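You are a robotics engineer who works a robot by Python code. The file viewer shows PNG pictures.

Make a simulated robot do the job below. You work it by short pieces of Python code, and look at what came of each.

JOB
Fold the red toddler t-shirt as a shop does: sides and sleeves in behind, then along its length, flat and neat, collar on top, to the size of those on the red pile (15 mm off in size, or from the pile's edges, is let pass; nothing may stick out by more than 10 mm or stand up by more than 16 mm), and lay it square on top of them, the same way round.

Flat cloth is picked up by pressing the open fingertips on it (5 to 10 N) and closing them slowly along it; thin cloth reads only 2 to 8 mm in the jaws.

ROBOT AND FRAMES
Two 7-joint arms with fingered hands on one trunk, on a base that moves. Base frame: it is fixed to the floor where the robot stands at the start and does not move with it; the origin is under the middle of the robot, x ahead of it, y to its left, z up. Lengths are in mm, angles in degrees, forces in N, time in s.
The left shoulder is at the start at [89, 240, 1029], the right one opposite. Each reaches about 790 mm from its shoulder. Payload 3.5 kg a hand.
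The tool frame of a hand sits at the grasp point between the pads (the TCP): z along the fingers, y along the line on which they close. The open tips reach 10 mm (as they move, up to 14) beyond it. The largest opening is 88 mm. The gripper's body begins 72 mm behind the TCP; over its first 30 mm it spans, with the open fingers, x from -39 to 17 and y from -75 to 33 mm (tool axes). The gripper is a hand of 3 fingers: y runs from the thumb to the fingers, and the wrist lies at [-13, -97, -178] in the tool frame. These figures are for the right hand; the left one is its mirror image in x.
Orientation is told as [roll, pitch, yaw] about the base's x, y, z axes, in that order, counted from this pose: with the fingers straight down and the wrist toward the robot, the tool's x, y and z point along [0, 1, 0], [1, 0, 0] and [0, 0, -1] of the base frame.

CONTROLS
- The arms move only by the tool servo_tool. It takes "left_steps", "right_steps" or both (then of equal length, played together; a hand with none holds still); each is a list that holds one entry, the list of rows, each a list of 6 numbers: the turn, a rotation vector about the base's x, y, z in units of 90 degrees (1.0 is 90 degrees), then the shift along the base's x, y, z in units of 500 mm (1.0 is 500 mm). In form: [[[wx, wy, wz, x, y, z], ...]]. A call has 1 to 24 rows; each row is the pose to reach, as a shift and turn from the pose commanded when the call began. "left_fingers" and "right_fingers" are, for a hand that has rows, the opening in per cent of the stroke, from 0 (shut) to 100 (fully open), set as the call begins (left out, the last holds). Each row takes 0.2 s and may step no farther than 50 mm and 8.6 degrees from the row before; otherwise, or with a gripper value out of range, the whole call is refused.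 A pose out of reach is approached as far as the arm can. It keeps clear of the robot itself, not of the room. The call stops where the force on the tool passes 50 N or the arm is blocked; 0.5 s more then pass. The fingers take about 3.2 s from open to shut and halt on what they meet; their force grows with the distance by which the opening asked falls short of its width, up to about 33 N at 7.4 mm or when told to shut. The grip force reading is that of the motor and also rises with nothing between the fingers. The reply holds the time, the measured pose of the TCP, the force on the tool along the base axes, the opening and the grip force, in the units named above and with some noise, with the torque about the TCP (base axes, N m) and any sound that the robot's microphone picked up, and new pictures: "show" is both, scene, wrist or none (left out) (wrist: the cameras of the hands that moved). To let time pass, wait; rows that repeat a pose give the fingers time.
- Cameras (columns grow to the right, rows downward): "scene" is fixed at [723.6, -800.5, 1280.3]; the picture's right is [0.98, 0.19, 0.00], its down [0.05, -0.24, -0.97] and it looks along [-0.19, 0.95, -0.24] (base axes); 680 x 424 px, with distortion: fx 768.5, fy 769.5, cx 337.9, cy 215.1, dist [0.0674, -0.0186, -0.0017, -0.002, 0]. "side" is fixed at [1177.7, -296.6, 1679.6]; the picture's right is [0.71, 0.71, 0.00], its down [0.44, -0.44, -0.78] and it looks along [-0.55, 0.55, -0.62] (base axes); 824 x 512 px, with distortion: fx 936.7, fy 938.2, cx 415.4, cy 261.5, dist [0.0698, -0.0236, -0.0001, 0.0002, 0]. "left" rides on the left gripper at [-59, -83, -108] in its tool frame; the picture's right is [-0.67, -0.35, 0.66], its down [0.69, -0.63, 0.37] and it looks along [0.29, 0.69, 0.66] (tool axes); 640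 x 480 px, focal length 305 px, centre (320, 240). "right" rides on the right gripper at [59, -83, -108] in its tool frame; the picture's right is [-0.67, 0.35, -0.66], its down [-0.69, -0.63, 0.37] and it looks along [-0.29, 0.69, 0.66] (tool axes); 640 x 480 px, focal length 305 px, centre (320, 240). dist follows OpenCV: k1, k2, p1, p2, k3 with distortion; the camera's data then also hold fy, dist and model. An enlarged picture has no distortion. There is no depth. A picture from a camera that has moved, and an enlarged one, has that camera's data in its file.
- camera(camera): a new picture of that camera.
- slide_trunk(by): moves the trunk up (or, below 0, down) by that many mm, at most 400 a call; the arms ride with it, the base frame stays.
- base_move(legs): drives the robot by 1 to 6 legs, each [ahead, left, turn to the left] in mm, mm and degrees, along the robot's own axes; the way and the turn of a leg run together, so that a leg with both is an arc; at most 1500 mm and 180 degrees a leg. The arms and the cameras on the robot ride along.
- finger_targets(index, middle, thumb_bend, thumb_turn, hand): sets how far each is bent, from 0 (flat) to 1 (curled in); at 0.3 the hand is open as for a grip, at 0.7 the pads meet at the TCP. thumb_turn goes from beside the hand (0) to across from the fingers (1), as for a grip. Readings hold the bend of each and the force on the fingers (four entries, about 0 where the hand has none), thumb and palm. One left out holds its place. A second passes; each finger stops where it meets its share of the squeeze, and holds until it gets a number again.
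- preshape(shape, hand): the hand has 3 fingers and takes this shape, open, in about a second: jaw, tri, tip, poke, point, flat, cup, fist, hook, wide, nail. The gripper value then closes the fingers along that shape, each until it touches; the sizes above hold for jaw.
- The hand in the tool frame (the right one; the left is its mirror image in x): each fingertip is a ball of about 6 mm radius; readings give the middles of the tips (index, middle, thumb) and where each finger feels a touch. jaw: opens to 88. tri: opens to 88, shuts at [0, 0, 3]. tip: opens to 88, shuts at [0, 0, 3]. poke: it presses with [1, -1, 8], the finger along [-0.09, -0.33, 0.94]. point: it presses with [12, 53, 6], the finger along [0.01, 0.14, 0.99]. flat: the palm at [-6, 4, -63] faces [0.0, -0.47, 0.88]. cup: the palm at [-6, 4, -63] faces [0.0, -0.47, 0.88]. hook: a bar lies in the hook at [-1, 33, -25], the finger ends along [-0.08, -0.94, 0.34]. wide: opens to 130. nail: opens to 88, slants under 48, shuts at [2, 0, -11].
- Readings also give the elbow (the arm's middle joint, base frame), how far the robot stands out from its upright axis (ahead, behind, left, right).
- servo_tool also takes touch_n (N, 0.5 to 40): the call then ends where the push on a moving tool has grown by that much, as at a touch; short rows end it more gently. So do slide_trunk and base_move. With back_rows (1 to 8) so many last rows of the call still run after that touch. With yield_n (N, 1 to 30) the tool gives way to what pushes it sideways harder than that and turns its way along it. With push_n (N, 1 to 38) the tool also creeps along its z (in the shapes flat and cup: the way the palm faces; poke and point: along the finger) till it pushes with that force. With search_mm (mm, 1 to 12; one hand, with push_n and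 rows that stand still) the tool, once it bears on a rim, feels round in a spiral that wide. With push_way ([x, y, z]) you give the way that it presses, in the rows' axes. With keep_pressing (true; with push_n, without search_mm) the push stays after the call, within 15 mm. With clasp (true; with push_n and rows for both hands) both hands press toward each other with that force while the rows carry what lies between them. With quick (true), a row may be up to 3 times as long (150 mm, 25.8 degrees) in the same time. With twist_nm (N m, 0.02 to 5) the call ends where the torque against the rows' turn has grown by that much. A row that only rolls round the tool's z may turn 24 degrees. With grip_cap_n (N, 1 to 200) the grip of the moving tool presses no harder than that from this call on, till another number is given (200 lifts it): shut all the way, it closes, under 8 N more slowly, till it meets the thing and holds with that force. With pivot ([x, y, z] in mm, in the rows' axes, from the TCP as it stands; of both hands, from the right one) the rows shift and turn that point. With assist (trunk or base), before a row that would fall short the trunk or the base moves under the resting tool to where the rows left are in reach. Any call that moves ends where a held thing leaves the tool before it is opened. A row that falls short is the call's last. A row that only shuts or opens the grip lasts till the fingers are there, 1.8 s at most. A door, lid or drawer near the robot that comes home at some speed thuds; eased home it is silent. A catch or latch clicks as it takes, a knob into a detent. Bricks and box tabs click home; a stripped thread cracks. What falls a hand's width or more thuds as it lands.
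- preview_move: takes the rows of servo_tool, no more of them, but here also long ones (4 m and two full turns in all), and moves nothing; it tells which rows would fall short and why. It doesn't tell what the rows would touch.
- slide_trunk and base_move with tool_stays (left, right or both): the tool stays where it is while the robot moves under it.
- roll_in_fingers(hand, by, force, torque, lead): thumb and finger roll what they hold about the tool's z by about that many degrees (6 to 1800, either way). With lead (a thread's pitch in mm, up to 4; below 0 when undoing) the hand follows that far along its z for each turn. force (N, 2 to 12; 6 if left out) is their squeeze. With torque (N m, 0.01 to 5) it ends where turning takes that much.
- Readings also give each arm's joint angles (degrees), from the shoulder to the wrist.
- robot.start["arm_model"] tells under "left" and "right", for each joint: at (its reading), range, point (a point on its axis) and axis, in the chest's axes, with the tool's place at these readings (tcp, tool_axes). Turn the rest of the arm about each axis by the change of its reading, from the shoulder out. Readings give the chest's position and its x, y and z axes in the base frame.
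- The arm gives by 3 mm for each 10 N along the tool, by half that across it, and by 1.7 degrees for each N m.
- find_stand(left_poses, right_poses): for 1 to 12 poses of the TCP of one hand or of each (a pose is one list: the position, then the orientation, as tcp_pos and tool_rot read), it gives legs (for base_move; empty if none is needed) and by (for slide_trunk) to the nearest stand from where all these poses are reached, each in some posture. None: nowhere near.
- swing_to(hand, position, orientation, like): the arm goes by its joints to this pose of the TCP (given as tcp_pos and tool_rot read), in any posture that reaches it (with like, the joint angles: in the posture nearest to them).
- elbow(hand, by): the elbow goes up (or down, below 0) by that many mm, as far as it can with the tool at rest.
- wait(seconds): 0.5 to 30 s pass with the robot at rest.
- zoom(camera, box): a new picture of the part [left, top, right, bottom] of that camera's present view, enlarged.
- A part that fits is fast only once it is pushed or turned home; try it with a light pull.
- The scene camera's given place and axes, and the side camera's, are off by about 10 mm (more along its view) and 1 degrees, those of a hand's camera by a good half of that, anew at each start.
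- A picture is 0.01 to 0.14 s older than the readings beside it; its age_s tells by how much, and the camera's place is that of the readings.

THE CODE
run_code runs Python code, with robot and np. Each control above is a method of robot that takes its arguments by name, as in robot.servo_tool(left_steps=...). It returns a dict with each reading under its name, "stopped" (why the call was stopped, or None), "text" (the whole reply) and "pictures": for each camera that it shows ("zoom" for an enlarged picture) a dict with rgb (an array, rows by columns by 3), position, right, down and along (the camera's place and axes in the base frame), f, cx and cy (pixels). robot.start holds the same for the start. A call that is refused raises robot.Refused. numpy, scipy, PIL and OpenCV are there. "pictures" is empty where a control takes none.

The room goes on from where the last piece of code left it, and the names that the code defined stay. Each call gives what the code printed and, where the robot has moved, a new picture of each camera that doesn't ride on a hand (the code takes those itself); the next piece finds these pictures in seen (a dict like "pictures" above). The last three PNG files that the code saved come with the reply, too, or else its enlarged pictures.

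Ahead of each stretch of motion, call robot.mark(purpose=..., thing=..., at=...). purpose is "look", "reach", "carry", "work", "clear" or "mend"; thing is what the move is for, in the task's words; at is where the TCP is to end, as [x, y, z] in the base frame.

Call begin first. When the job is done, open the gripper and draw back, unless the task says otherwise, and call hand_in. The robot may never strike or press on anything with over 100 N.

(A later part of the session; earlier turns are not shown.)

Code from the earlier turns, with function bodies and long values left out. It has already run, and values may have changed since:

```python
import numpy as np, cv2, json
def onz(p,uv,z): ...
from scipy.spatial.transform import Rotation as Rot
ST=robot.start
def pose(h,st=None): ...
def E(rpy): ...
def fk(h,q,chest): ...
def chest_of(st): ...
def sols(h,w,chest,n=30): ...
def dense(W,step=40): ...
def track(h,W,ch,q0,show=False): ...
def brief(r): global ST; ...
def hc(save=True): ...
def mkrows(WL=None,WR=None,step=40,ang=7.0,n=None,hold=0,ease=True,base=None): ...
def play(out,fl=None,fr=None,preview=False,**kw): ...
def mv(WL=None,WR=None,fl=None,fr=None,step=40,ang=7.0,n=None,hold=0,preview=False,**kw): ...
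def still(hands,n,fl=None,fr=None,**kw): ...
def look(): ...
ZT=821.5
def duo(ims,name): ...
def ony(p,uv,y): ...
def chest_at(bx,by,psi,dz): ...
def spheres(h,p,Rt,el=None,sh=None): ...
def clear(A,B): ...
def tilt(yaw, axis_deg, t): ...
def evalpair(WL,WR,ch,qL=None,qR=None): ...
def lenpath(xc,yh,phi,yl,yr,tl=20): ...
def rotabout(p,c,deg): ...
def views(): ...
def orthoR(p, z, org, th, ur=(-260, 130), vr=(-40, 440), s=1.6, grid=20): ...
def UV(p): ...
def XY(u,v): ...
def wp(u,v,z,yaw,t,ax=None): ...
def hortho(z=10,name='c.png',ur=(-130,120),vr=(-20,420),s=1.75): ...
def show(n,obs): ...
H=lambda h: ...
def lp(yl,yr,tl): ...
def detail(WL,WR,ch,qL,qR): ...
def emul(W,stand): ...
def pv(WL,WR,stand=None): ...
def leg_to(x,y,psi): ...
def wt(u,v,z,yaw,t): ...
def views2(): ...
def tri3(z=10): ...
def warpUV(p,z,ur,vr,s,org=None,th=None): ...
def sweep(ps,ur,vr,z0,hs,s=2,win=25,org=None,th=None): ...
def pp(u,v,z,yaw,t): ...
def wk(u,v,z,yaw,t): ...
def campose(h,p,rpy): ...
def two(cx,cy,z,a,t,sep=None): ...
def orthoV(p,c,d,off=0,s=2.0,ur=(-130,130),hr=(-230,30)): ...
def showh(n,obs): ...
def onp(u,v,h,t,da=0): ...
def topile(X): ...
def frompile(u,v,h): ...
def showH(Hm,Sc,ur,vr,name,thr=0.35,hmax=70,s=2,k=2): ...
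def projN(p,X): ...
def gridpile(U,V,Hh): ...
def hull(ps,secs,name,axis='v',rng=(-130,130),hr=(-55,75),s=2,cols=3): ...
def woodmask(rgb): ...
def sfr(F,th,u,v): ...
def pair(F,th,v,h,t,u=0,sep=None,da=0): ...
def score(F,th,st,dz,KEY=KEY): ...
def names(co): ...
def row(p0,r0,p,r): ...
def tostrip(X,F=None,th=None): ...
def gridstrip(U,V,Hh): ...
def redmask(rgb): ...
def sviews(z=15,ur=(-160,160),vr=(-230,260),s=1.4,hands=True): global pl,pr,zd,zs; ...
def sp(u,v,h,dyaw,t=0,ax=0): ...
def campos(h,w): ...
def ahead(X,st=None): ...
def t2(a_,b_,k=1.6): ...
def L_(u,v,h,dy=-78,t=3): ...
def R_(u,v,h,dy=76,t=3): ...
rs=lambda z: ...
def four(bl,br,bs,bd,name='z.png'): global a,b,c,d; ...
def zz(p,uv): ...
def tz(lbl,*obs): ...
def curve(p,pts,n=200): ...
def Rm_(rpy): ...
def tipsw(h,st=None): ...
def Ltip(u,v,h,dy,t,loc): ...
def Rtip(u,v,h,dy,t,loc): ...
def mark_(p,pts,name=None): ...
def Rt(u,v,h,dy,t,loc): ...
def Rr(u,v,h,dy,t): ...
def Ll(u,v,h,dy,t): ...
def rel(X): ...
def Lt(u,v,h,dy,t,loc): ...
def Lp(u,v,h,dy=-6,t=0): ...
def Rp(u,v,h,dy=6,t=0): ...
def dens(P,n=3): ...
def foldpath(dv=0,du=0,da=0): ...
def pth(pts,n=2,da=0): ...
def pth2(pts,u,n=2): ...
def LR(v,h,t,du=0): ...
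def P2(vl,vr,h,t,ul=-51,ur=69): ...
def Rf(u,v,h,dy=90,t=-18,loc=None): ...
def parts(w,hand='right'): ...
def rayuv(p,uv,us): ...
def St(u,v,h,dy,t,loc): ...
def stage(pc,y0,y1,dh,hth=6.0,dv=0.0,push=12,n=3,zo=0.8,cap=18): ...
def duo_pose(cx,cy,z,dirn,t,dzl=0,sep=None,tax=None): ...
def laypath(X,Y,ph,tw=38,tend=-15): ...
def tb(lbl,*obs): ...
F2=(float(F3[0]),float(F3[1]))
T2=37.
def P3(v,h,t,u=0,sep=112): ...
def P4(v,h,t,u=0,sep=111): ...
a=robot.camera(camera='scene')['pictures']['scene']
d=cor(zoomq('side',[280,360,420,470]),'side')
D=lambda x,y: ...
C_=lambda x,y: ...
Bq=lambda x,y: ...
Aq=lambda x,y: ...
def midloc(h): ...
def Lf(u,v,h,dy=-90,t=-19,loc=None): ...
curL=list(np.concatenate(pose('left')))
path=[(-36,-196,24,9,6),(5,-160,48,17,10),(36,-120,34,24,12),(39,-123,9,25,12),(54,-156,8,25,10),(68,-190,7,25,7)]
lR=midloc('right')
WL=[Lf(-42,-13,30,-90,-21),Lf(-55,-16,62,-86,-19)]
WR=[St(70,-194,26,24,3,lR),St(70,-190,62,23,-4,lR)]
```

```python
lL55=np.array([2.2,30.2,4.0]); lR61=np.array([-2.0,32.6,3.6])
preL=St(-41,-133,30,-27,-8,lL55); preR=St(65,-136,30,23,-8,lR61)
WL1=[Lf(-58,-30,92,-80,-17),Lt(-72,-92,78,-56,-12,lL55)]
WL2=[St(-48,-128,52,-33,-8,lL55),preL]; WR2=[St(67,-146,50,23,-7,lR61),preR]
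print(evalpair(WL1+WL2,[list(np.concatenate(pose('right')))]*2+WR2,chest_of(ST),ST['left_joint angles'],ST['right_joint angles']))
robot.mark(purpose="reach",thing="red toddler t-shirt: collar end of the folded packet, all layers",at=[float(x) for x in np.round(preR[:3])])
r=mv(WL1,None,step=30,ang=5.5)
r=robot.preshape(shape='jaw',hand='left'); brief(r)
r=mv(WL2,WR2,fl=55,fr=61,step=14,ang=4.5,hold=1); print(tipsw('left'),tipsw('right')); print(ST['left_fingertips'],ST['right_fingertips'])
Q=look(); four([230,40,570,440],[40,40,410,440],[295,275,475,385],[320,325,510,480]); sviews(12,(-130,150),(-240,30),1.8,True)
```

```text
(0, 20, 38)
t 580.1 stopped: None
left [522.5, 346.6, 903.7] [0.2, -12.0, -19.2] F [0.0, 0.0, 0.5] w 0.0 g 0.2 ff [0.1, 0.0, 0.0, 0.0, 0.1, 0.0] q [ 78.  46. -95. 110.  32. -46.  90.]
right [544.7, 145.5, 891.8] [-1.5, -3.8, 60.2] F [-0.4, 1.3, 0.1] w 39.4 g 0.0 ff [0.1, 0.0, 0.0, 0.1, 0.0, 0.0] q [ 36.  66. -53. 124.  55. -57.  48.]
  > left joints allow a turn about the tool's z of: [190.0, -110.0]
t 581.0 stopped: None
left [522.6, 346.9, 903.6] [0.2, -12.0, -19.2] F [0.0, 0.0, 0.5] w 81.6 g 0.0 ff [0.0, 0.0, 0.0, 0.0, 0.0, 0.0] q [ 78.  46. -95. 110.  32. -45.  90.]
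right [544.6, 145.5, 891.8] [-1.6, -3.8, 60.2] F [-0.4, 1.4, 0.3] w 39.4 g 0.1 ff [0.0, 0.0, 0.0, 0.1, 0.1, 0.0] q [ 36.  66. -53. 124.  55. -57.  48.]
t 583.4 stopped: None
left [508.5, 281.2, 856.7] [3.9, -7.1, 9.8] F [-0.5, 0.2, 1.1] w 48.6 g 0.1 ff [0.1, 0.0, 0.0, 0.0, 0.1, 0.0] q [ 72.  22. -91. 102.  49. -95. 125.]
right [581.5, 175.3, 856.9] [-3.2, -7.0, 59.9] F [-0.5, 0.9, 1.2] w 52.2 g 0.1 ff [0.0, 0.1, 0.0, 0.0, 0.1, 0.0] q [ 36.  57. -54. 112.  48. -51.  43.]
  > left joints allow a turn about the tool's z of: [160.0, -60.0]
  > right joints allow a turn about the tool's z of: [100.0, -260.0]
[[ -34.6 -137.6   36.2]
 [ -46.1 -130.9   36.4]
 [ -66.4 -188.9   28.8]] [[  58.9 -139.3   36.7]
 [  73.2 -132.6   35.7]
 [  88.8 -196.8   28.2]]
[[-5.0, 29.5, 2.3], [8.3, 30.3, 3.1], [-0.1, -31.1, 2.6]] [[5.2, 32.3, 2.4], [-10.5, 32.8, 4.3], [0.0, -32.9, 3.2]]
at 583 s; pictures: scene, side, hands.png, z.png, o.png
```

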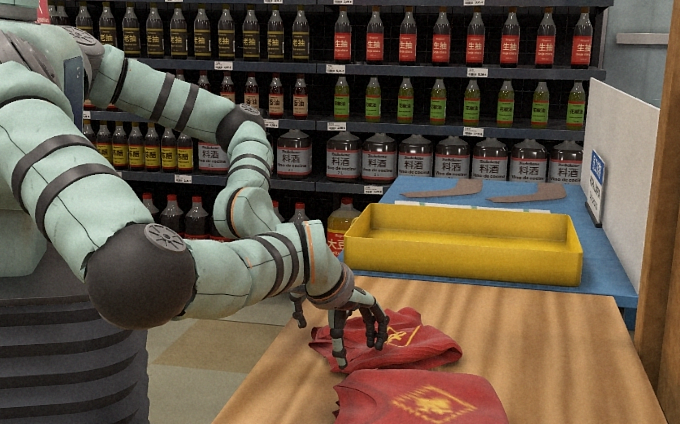

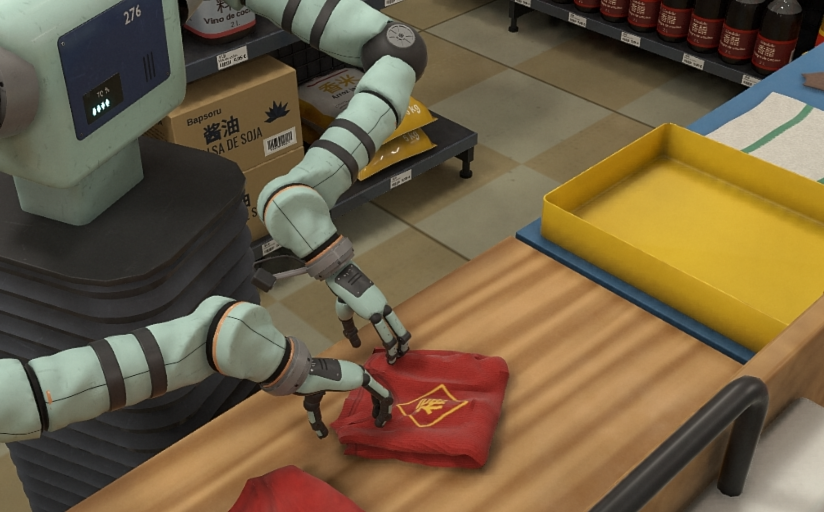

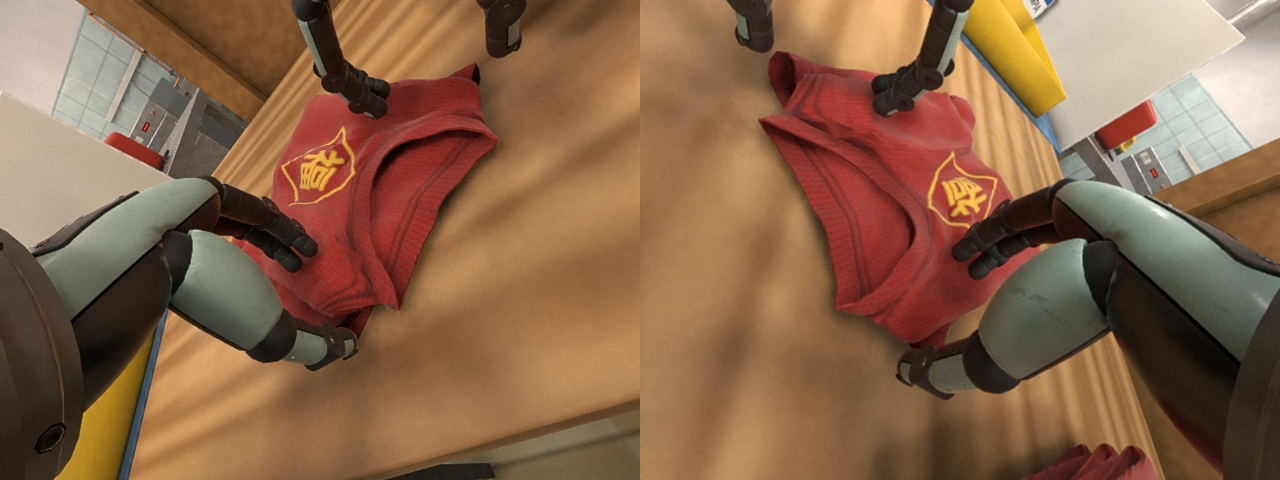

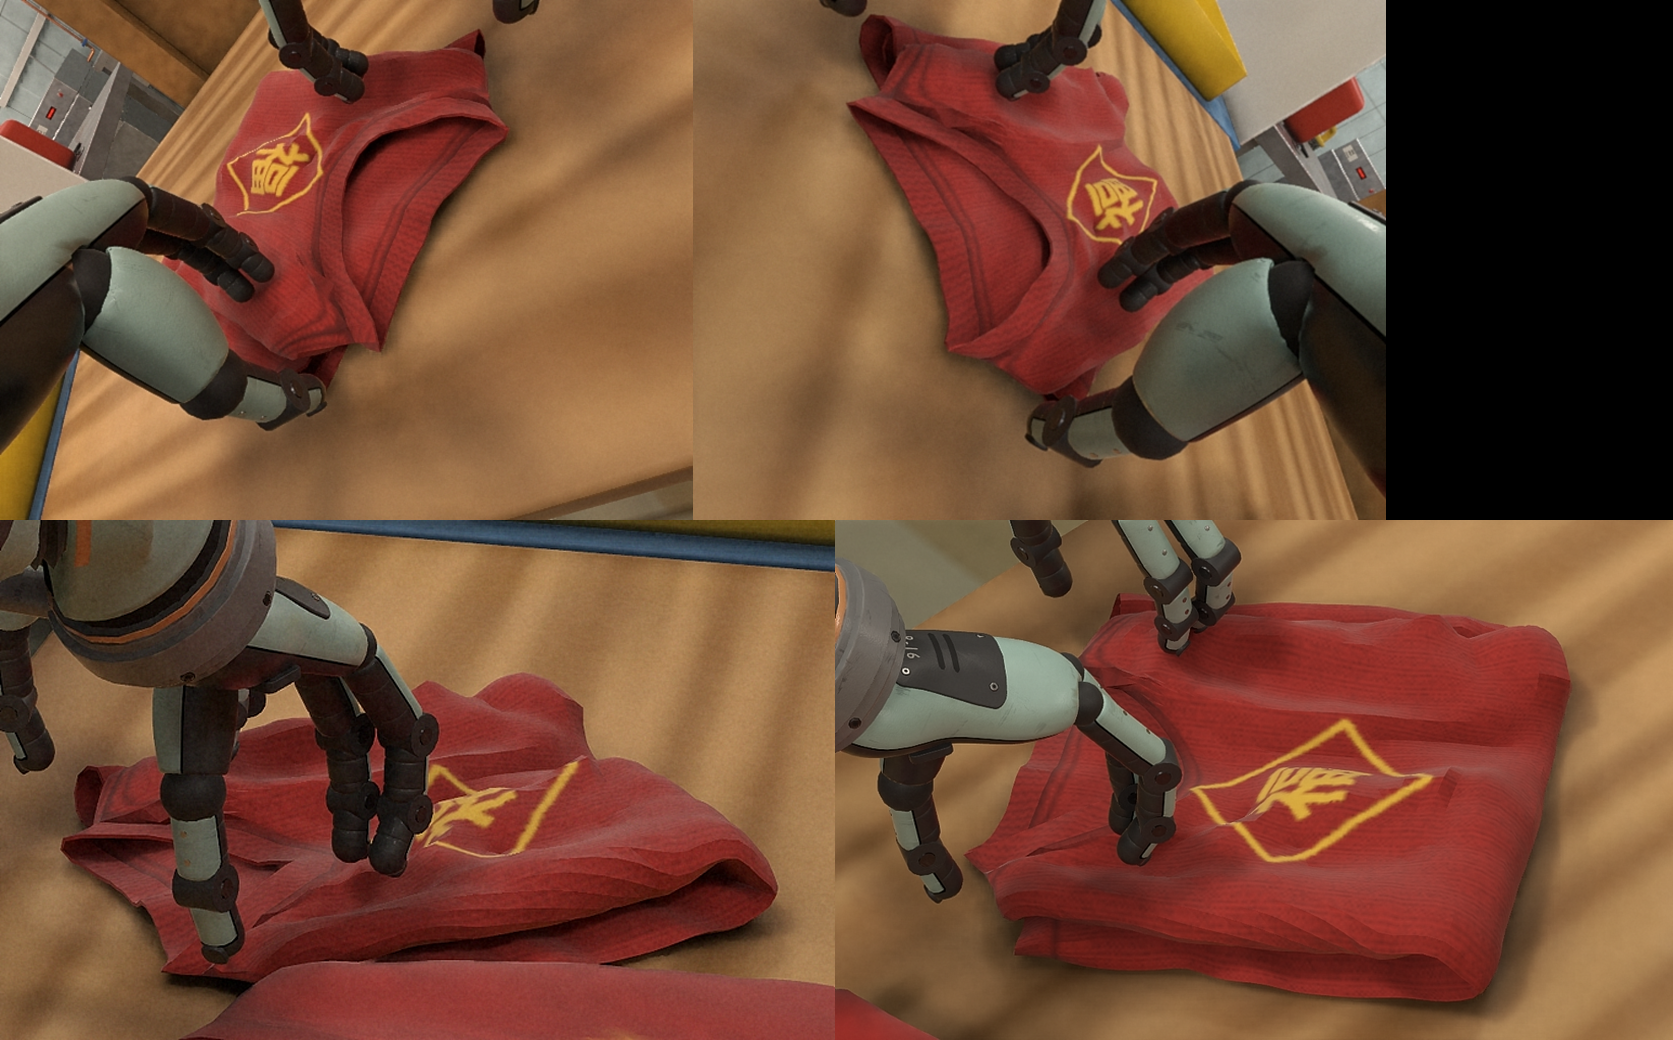

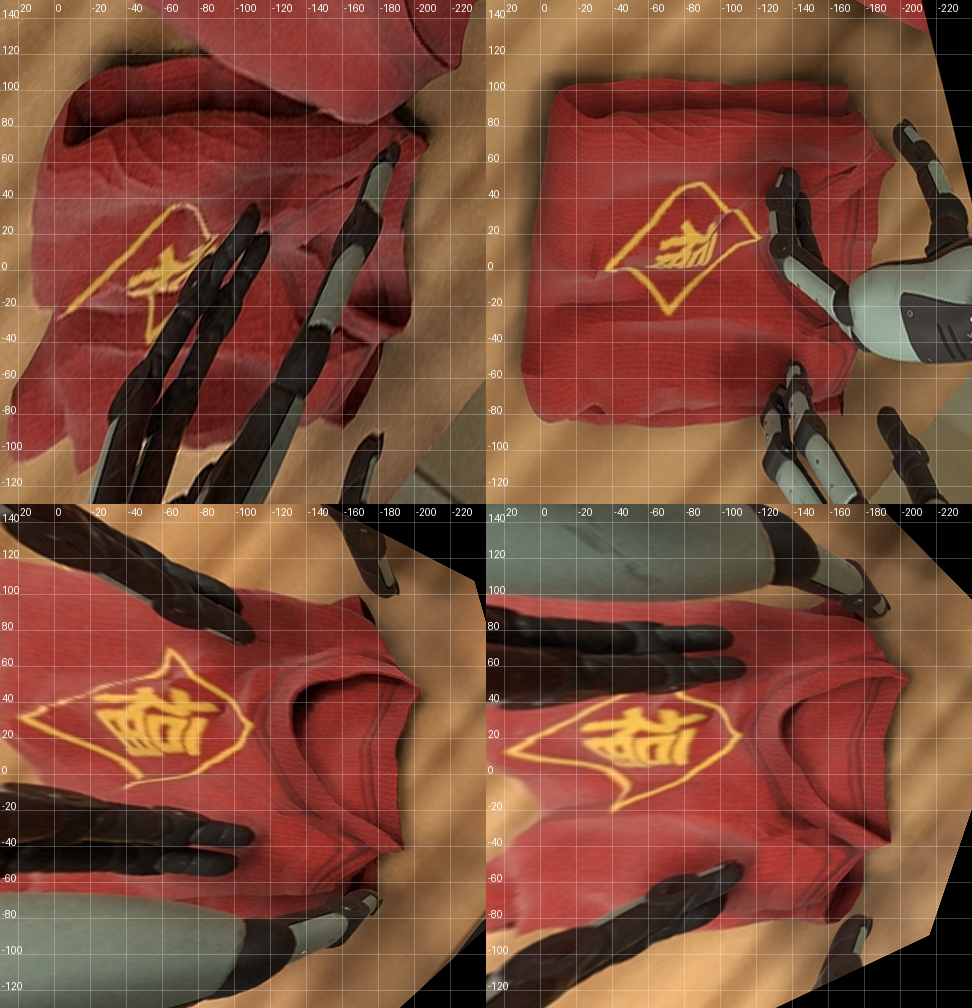

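```python
lL=midloc('left'); lR=midloc('right')
WL=[St(-41,-133,6.5,-27,-6.8,lL)]; WR=[St(65,-136,6.5,23,-6.3,lR)]
r=mv(WL,WR,step=8,ang=4); print(tipsw('left'),tipsw('right'))
r=still(['left','right'],4,push_n=9); print(tipsw('left'),tipsw('right'))
Q=look(); four([230,40,570,440],[40,40,410,440],[295,275,475,385],[320,325,510,480])
```

```text
t 585.3 stopped: None
left [509.5, 282.5, 834.2] [3.0, -6.5, 9.9] F [0.0, -1.0, 4.1] w 49.3 g 0.2 ff [0.0, 0.0, 0.0, 0.0, 1.1, 0.0] q [ 71.  21. -94.  99.  46. -91. 124.]
right [580.9, 176.1, 834.2] [-2.5, -6.1, 60.1] F [1.6, 1.4, 3.5] w 53.8 g 0.0 ff [0.0, 0.0, 0.1, 0.0, 0.0, 0.0] q [ 36.  55. -55. 109.  48. -48.  41.]
  > left joints allow a turn about the tool's z of: [170.0, -70.0]
  > right joints allow a turn about the tool's z of: [100.0, -20.0]
[[ -35.  -136.1   13.5]
 [ -48.4 -128.5   13.6]
 [ -66.8 -187.4    6.6]] [[  57.7 -139.4   13.5]
 [  69.6 -132.9   13.3]
 [  87.8 -197.6    6.6]]
t 586.8 stopped: None
left [509.5, 282.5, 833.4] [3.1, -6.3, 9.8] F [0.7, -1.0, 5.0] w 47.4 g 0.1 ff [0.0, 0.0, 0.1, 0.0, 0.6, 0.1] q [ 71.  21. -94.  98.  46. -90. 124.]
right [580.7, 176.5, 833.7] [-2.6, -6.2, 60.1] F [1.3, 0.2, 10.6] w 55.0 g 0.0 ff [0.0, 0.0, 0.0, 0.1, 4.7, 0.0] q [ 36.  55. -55. 108.  48. -48.  40.]
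  > left joints allow a turn about the tool's z of: [170.0, -70.0]
  > right joints allow a turn about the tool's z of: [100.0, -20.0]
[[ -35.  -136.1   12.6]
 [ -48.3 -128.5   12.7]
 [ -66.5 -187.1    6.4]] [[  57.1 -138.3   11.9]
 [  70.  -132.3   12.2]
 [  88.2 -197.5    6.6]]
at 587 s; pictures: scene, side, tips.png, hands.png, z.png
```

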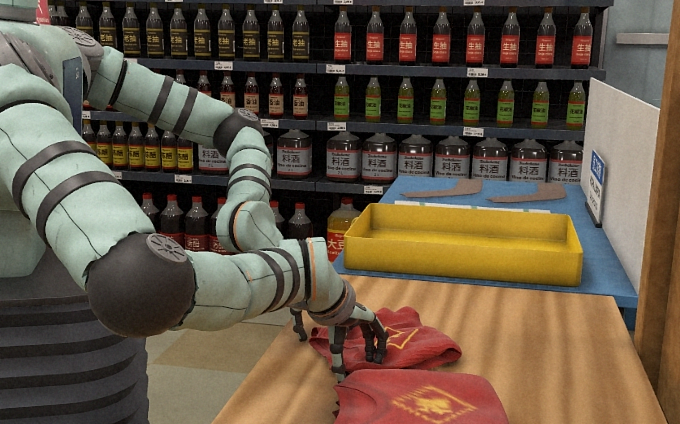

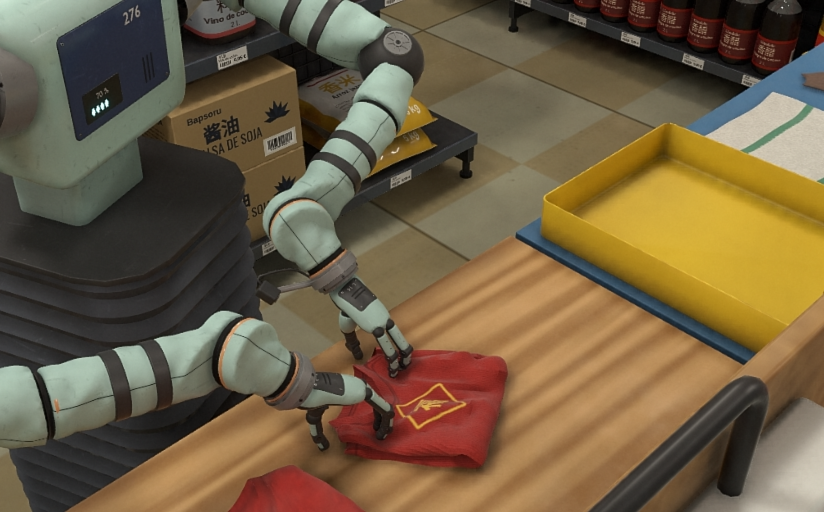

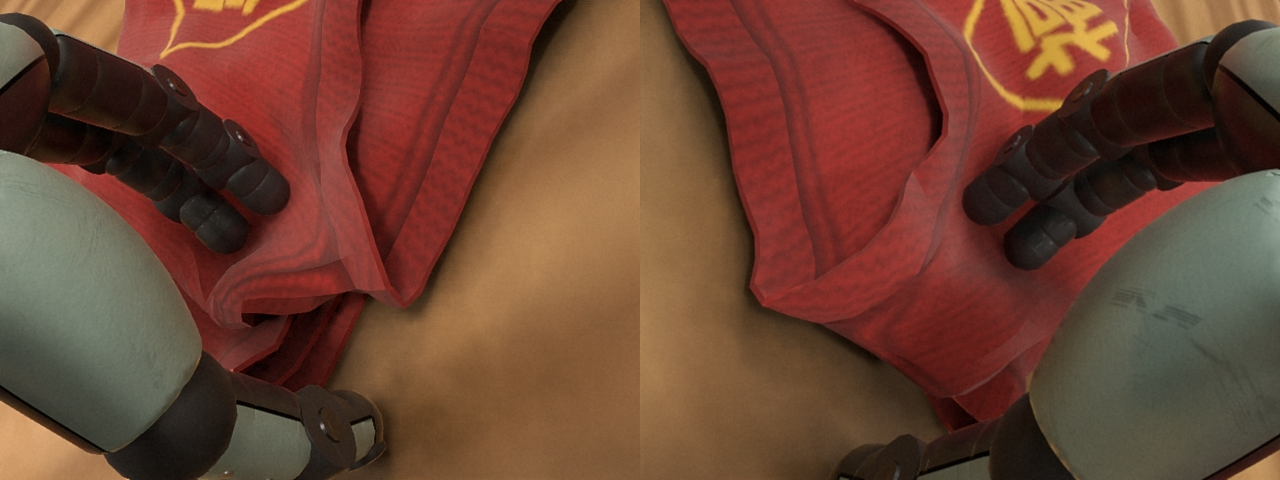

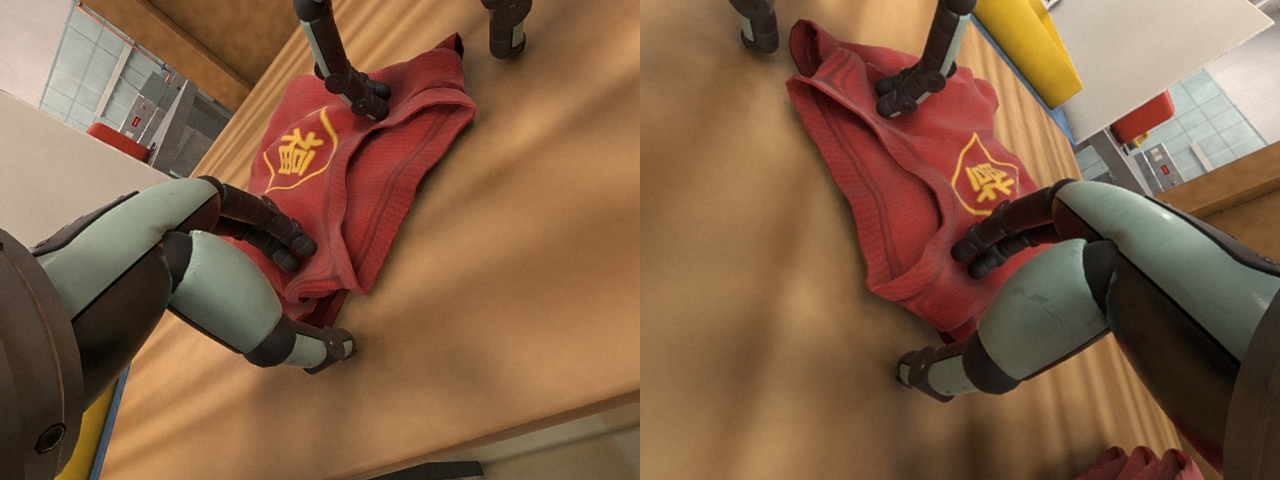

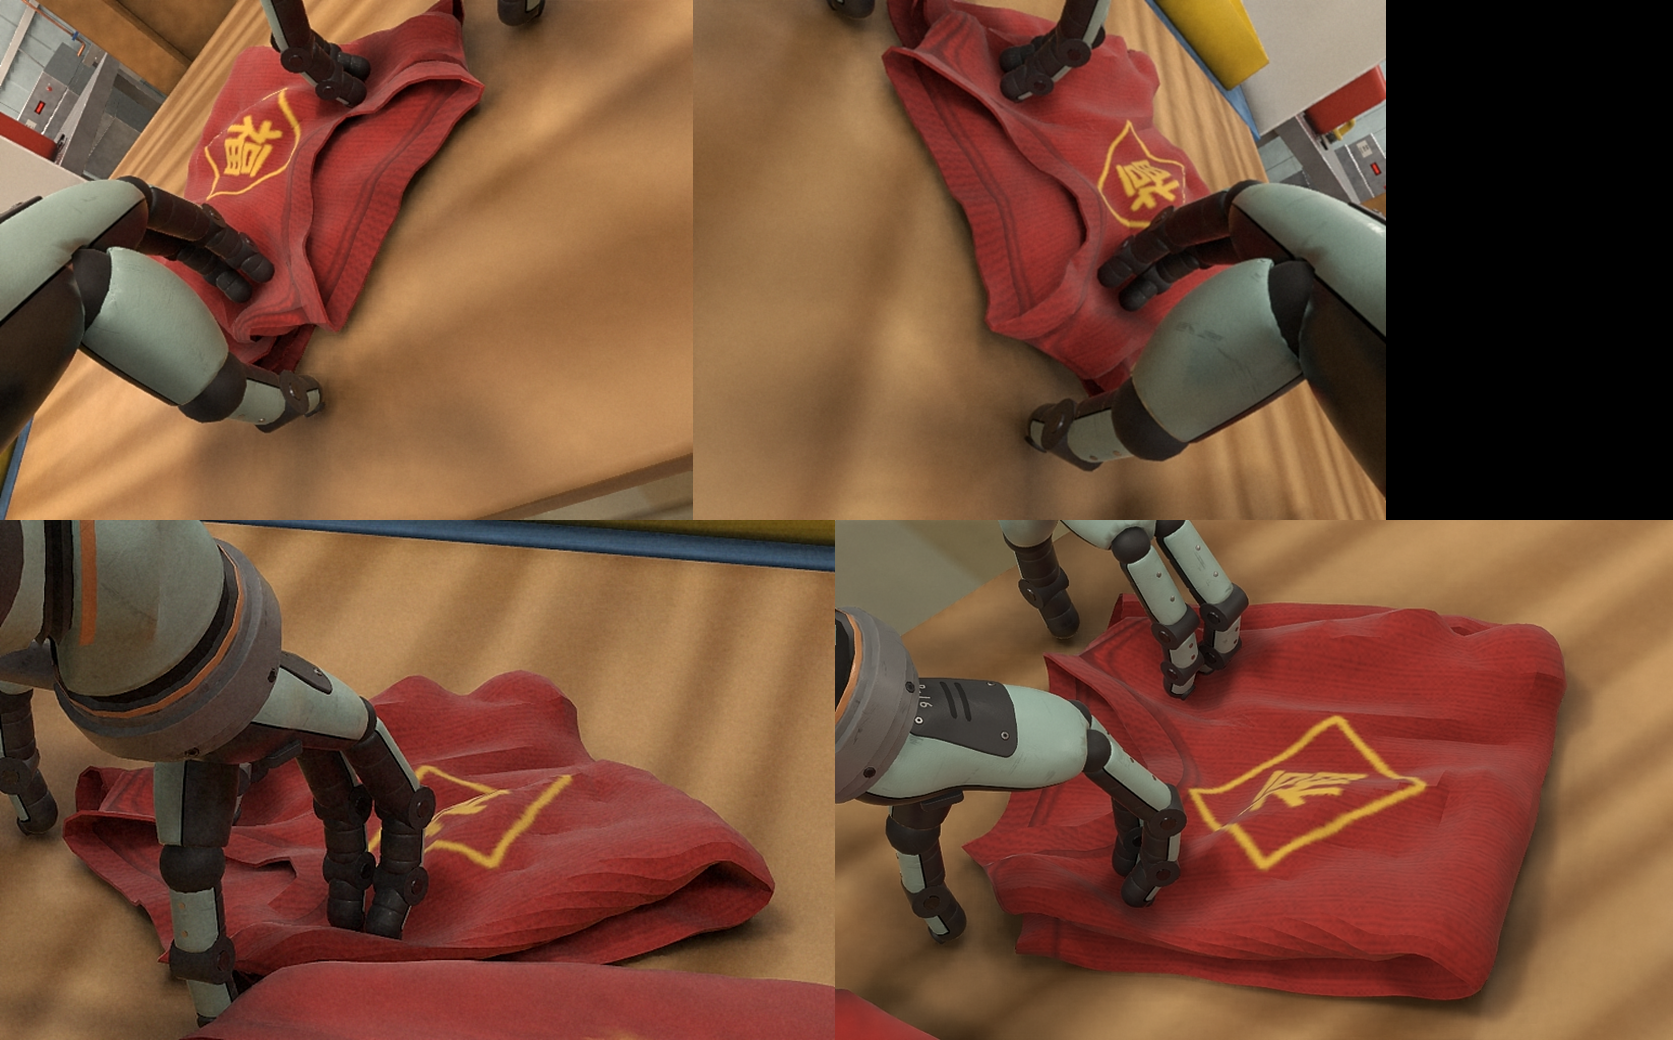

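```python
def closing_rows(h,dy,Delta,extra,N=13,tmax=22,rate=5.5,fn=None):
    fn=fn or St
    tp=np.array(ST[h+'_fingertips']); tw=tipsw(h); f=(tw[0]+tw[1])/2; lf=(tp[0]+tp[1])/2; s0=lf[1]-tp[2][1]; out=[]
    for k in range(1,N+1):
        s=max(s0-rate*k,14.0); t=-min(tmax,np.degrees(np.arcsin(min(1,Delta/(s*np.cos(np.radians(dy)))))))
        locf=np.array([lf[0],s/2-0.4,lf[2]]); loct=np.array([0,-s/2-0.4,tp[2][2]])
        w=np.array(fn(f[0],f[1],f[2]-6,dy,t,locf)); zt=(w[:3]+Rm_(w[3:])@loct)[2]-ZT
        w[2]+=max(0,tw[2][2]-zt)*0.8-extra
        out.append(w)
    return np.array(out)
CL=closing_rows('left',-27,7.4,1.3); CR=closing_rows('right',23,6.2,0.2)
print(np.round(CL,1)[[0,3,6,8,12]],np.round(CR,1)[[0,3,6,8,12]]); print(tostrip(CL[-1][:3]),tostrip(CR[-1][:3]))
print(evalpair(list(CL[[0,6,12]]),list(CR[[0,6,12]]),chest_of(ST),ST['left_joint angles'],ST['right_joint angles']))
robot.mark(purpose="work",thing="red toddler t-shirt: pinch the collar end through all layers",at=[float(x) for x in np.round(CR[-1][:3])])
r=play({'left':CL,'right':CR},0,0,push_n=9,grip_cap_n=18); print(tipsw('left'),tipsw('right'))
Q=look(); four([230,40,570,440],[40,40,410,440],[295,275,475,385],[320,325,510,480])
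```

```text
[[512.2 283.  832.3   4.   -7.7   9.7]
 [520.3 284.4 832.3   5.7 -11.1   9.4]
 [528.4 285.8 832.1  10.4 -19.5   8.2]
 [532.1 286.3 832.7  10.4 -19.5   8.2]
 [532.1 286.3 832.7  10.4 -19.5   8.2]] [[582.2 179.1 834.1  -2.5  -5.8  60.1]
 [586.2 186.2 834.   -3.4  -7.9  60.2]
 [590.2 193.2 833.9  -5.4 -12.5  60.6]
 [592.7 197.8 833.8  -9.  -20.2  61.6]
 [593.5 199.3 834.4  -9.  -20.2  61.6]]
[ -42.3 -139.9   11.2] [  64.2 -143.2   12.9]
(0, 37, 16)
t 590.4 stopped: None
left [531.7, 287.0, 835.7] [10.5, -19.3, 8.2] F [-1.1, 1.1, 7.2] w 0.0 g 18.2 ff [0.0, 0.1, 0.2, 0.0, 0.4, 0.0] q [  69.   16.  -96.   94.   35. -100.  129.]
right [592.3, 198.7, 836.3] [-8.8, -20.1, 61.6] F [-0.4, -1.3, 9.7] w 0.0 g 18.4 ff [0.0, 0.1, 0.0, 0.0, 3.4, 0.1] q [ 26.  48. -48. 107.  24. -38.  40.]
  > left joints allow a turn about the tool's z of: [150.0, -60.0]
  > right joints allow a turn about the tool's z of: [80.0, -240.0]
[[ -38.9 -141.7   11.6]
 [ -52.5 -134.2   12.5]
 [ -47.6 -148.8    7.6]] [[  59.5 -144.3   11.6]
 [  72.1 -136.1   14.1]
 [  70.1 -154.8    7.4]]
at 592 s; pictures: scene, side, tips.png, hands.png, z.png
```

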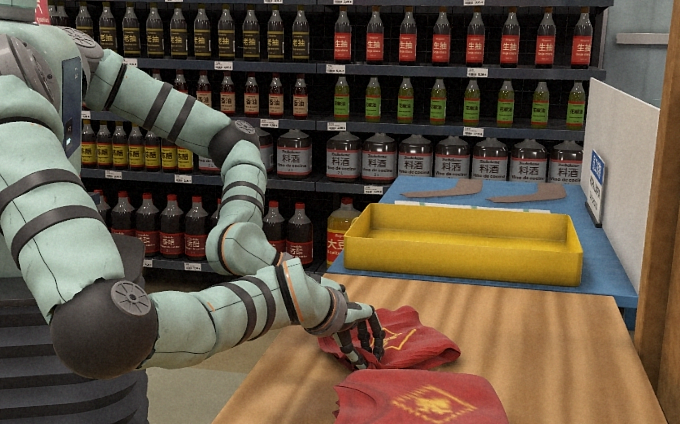

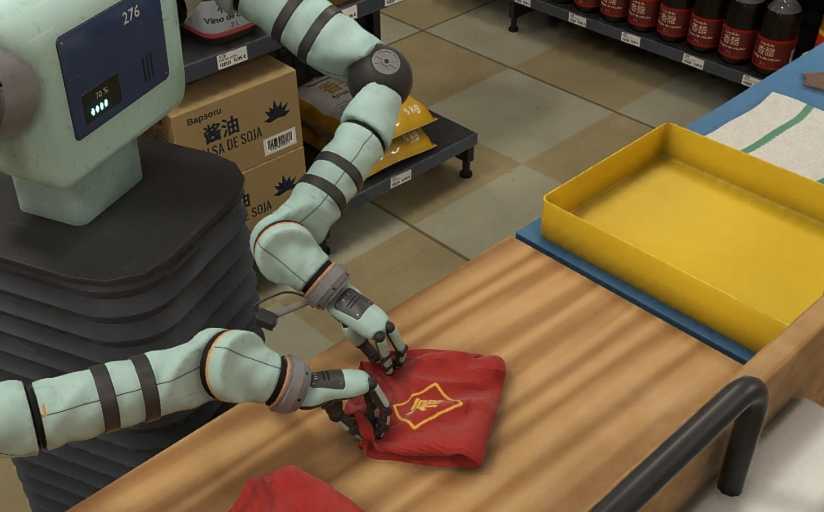

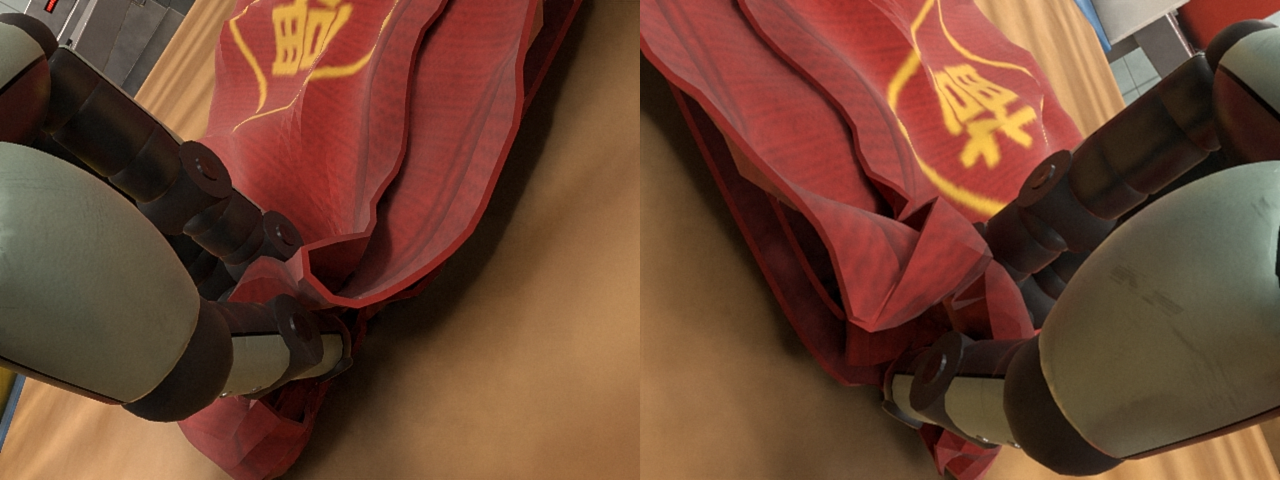

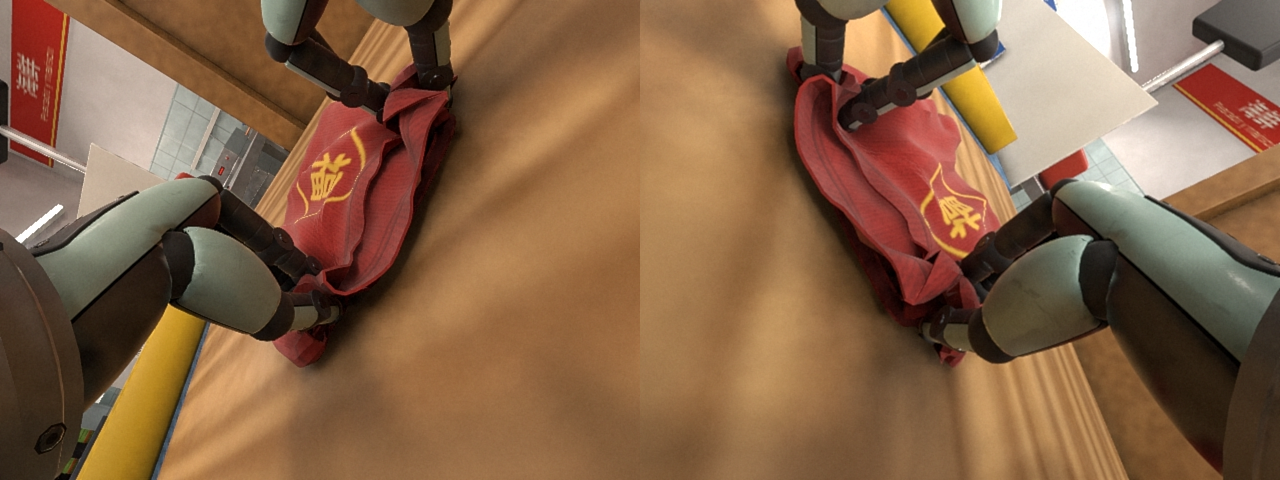

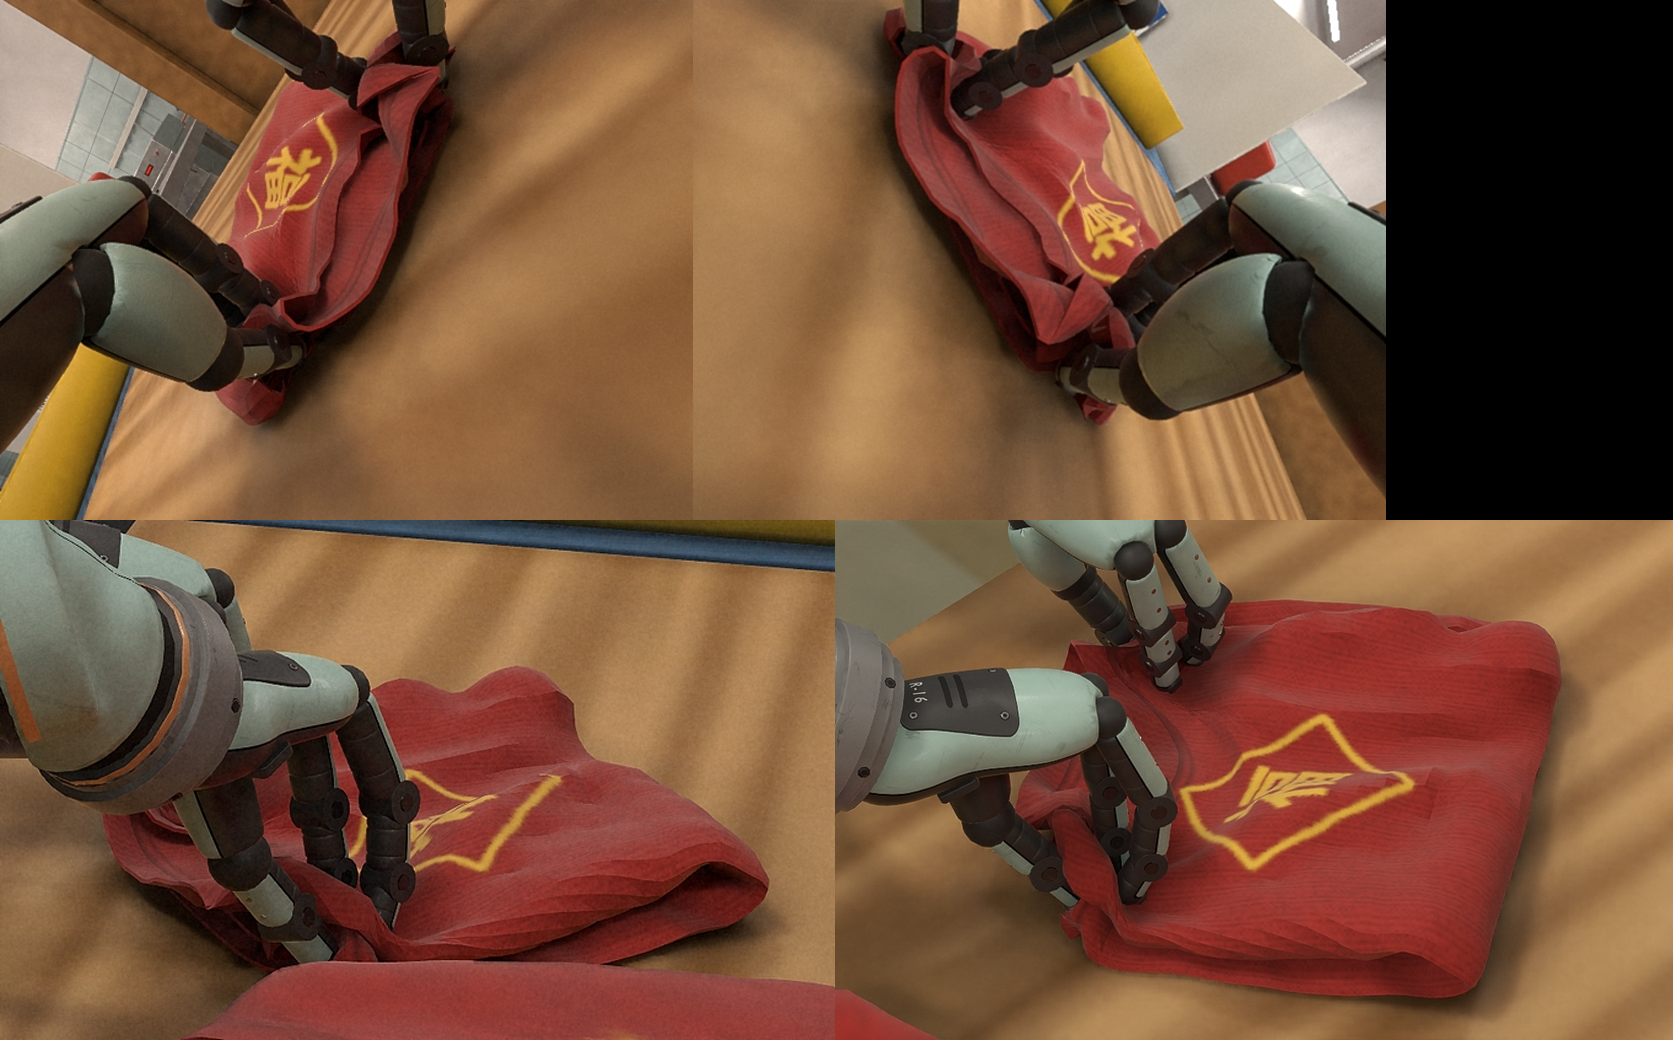

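```python
G0={h:pose(h) for h in ('left','right')}
Gc=(G0['left'][0]+G0['right'][0])/2
print(tostrip(G0['left'][0]),tostrip(G0['right'][0]),tostrip(Gc))
def pair(cx,cy,cz,dirn,t,t0=-22,d0=T2):
    """both hands moved rigidly from the grip: centre, heading, tilt about the common axis"""
    k=np.array([-np.sin(np.radians(d0)),np.cos(np.radians(d0)),0])
    Rr=Rot.from_euler('z',dirn-d0,degrees=True)*Rot.from_rotvec(k*np.radians(t-t0))
    out=[]
    for h in ('left','right'):
        p,o=G0[h]; out.append(list(np.array([cx,cy,cz])+Rr.apply(p-Gc))+list((Rr*E(o)).as_euler('xyz',degrees=True)))
    return out
def prS(u,v,z,t): x,y=sfr(F2,T2,u,v); return pair(x,y,ZT+z,T2,t)
gs=tostrip(Gc)
B_=[prS(gs[0],gs[1]+2,28,-22),prS(gs[0],gs[1]+12,62,-19)]
print(np.round(B_,1))
robot.mark(purpose="carry",thing="red toddler t-shirt, folded: to the red pile",at=[float(x) for x in np.round(frompile(54,50,25))])
r=mv([w[0] for w in B_],[w[1] for w in B_],step=8,ang=4)
Q=look(); four([200,40,560,440],[60,40,420,440],[290,265,480,385],[320,310,520,480])
```

```text
[ -43.1 -139.7   14.2] [  63.9 -144.5   14.8] [  10.4 -142.1   14.5]
[[[533.3 288.2 849.2  10.5 -19.3   8.2]
  [593.9 199.9 849.8  -8.8 -20.1  61.6]]

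 [[541.3 294.2 883.1   9.  -16.7   8.7]
  [601.9 206.  883.9  -7.5 -17.4  61.2]]]
t 593.8 stopped: None
left [541.8, 293.8, 880.2] [8.7, -16.6, 8.7] F [-0.3, -0.6, 0.1] w 0.0 g 8.8 ff [0.1, 0.1, 0.0, 0.0, 0.1, 0.0] q [  73.   21.  -91.  100.   42. -100.  125.]
right [603.8, 206.3, 880.4] [-7.6, -17.5, 61.2] F [-0.3, 0.3, -0.4] w 0.0 g 8.0 ff [0.0, 0.0, 0.0, 0.1, 0.0, 0.0] q [ 33.  52. -49. 111.  36. -46.  42.]
  > left joints allow a turn about the tool's z of: [150.0, -70.0]
  > right joints allow a turn about the tool's z of: [80.0, -30.0]
at 594 s; pictures: scene, side, tips.png, hands.png, z.png
```

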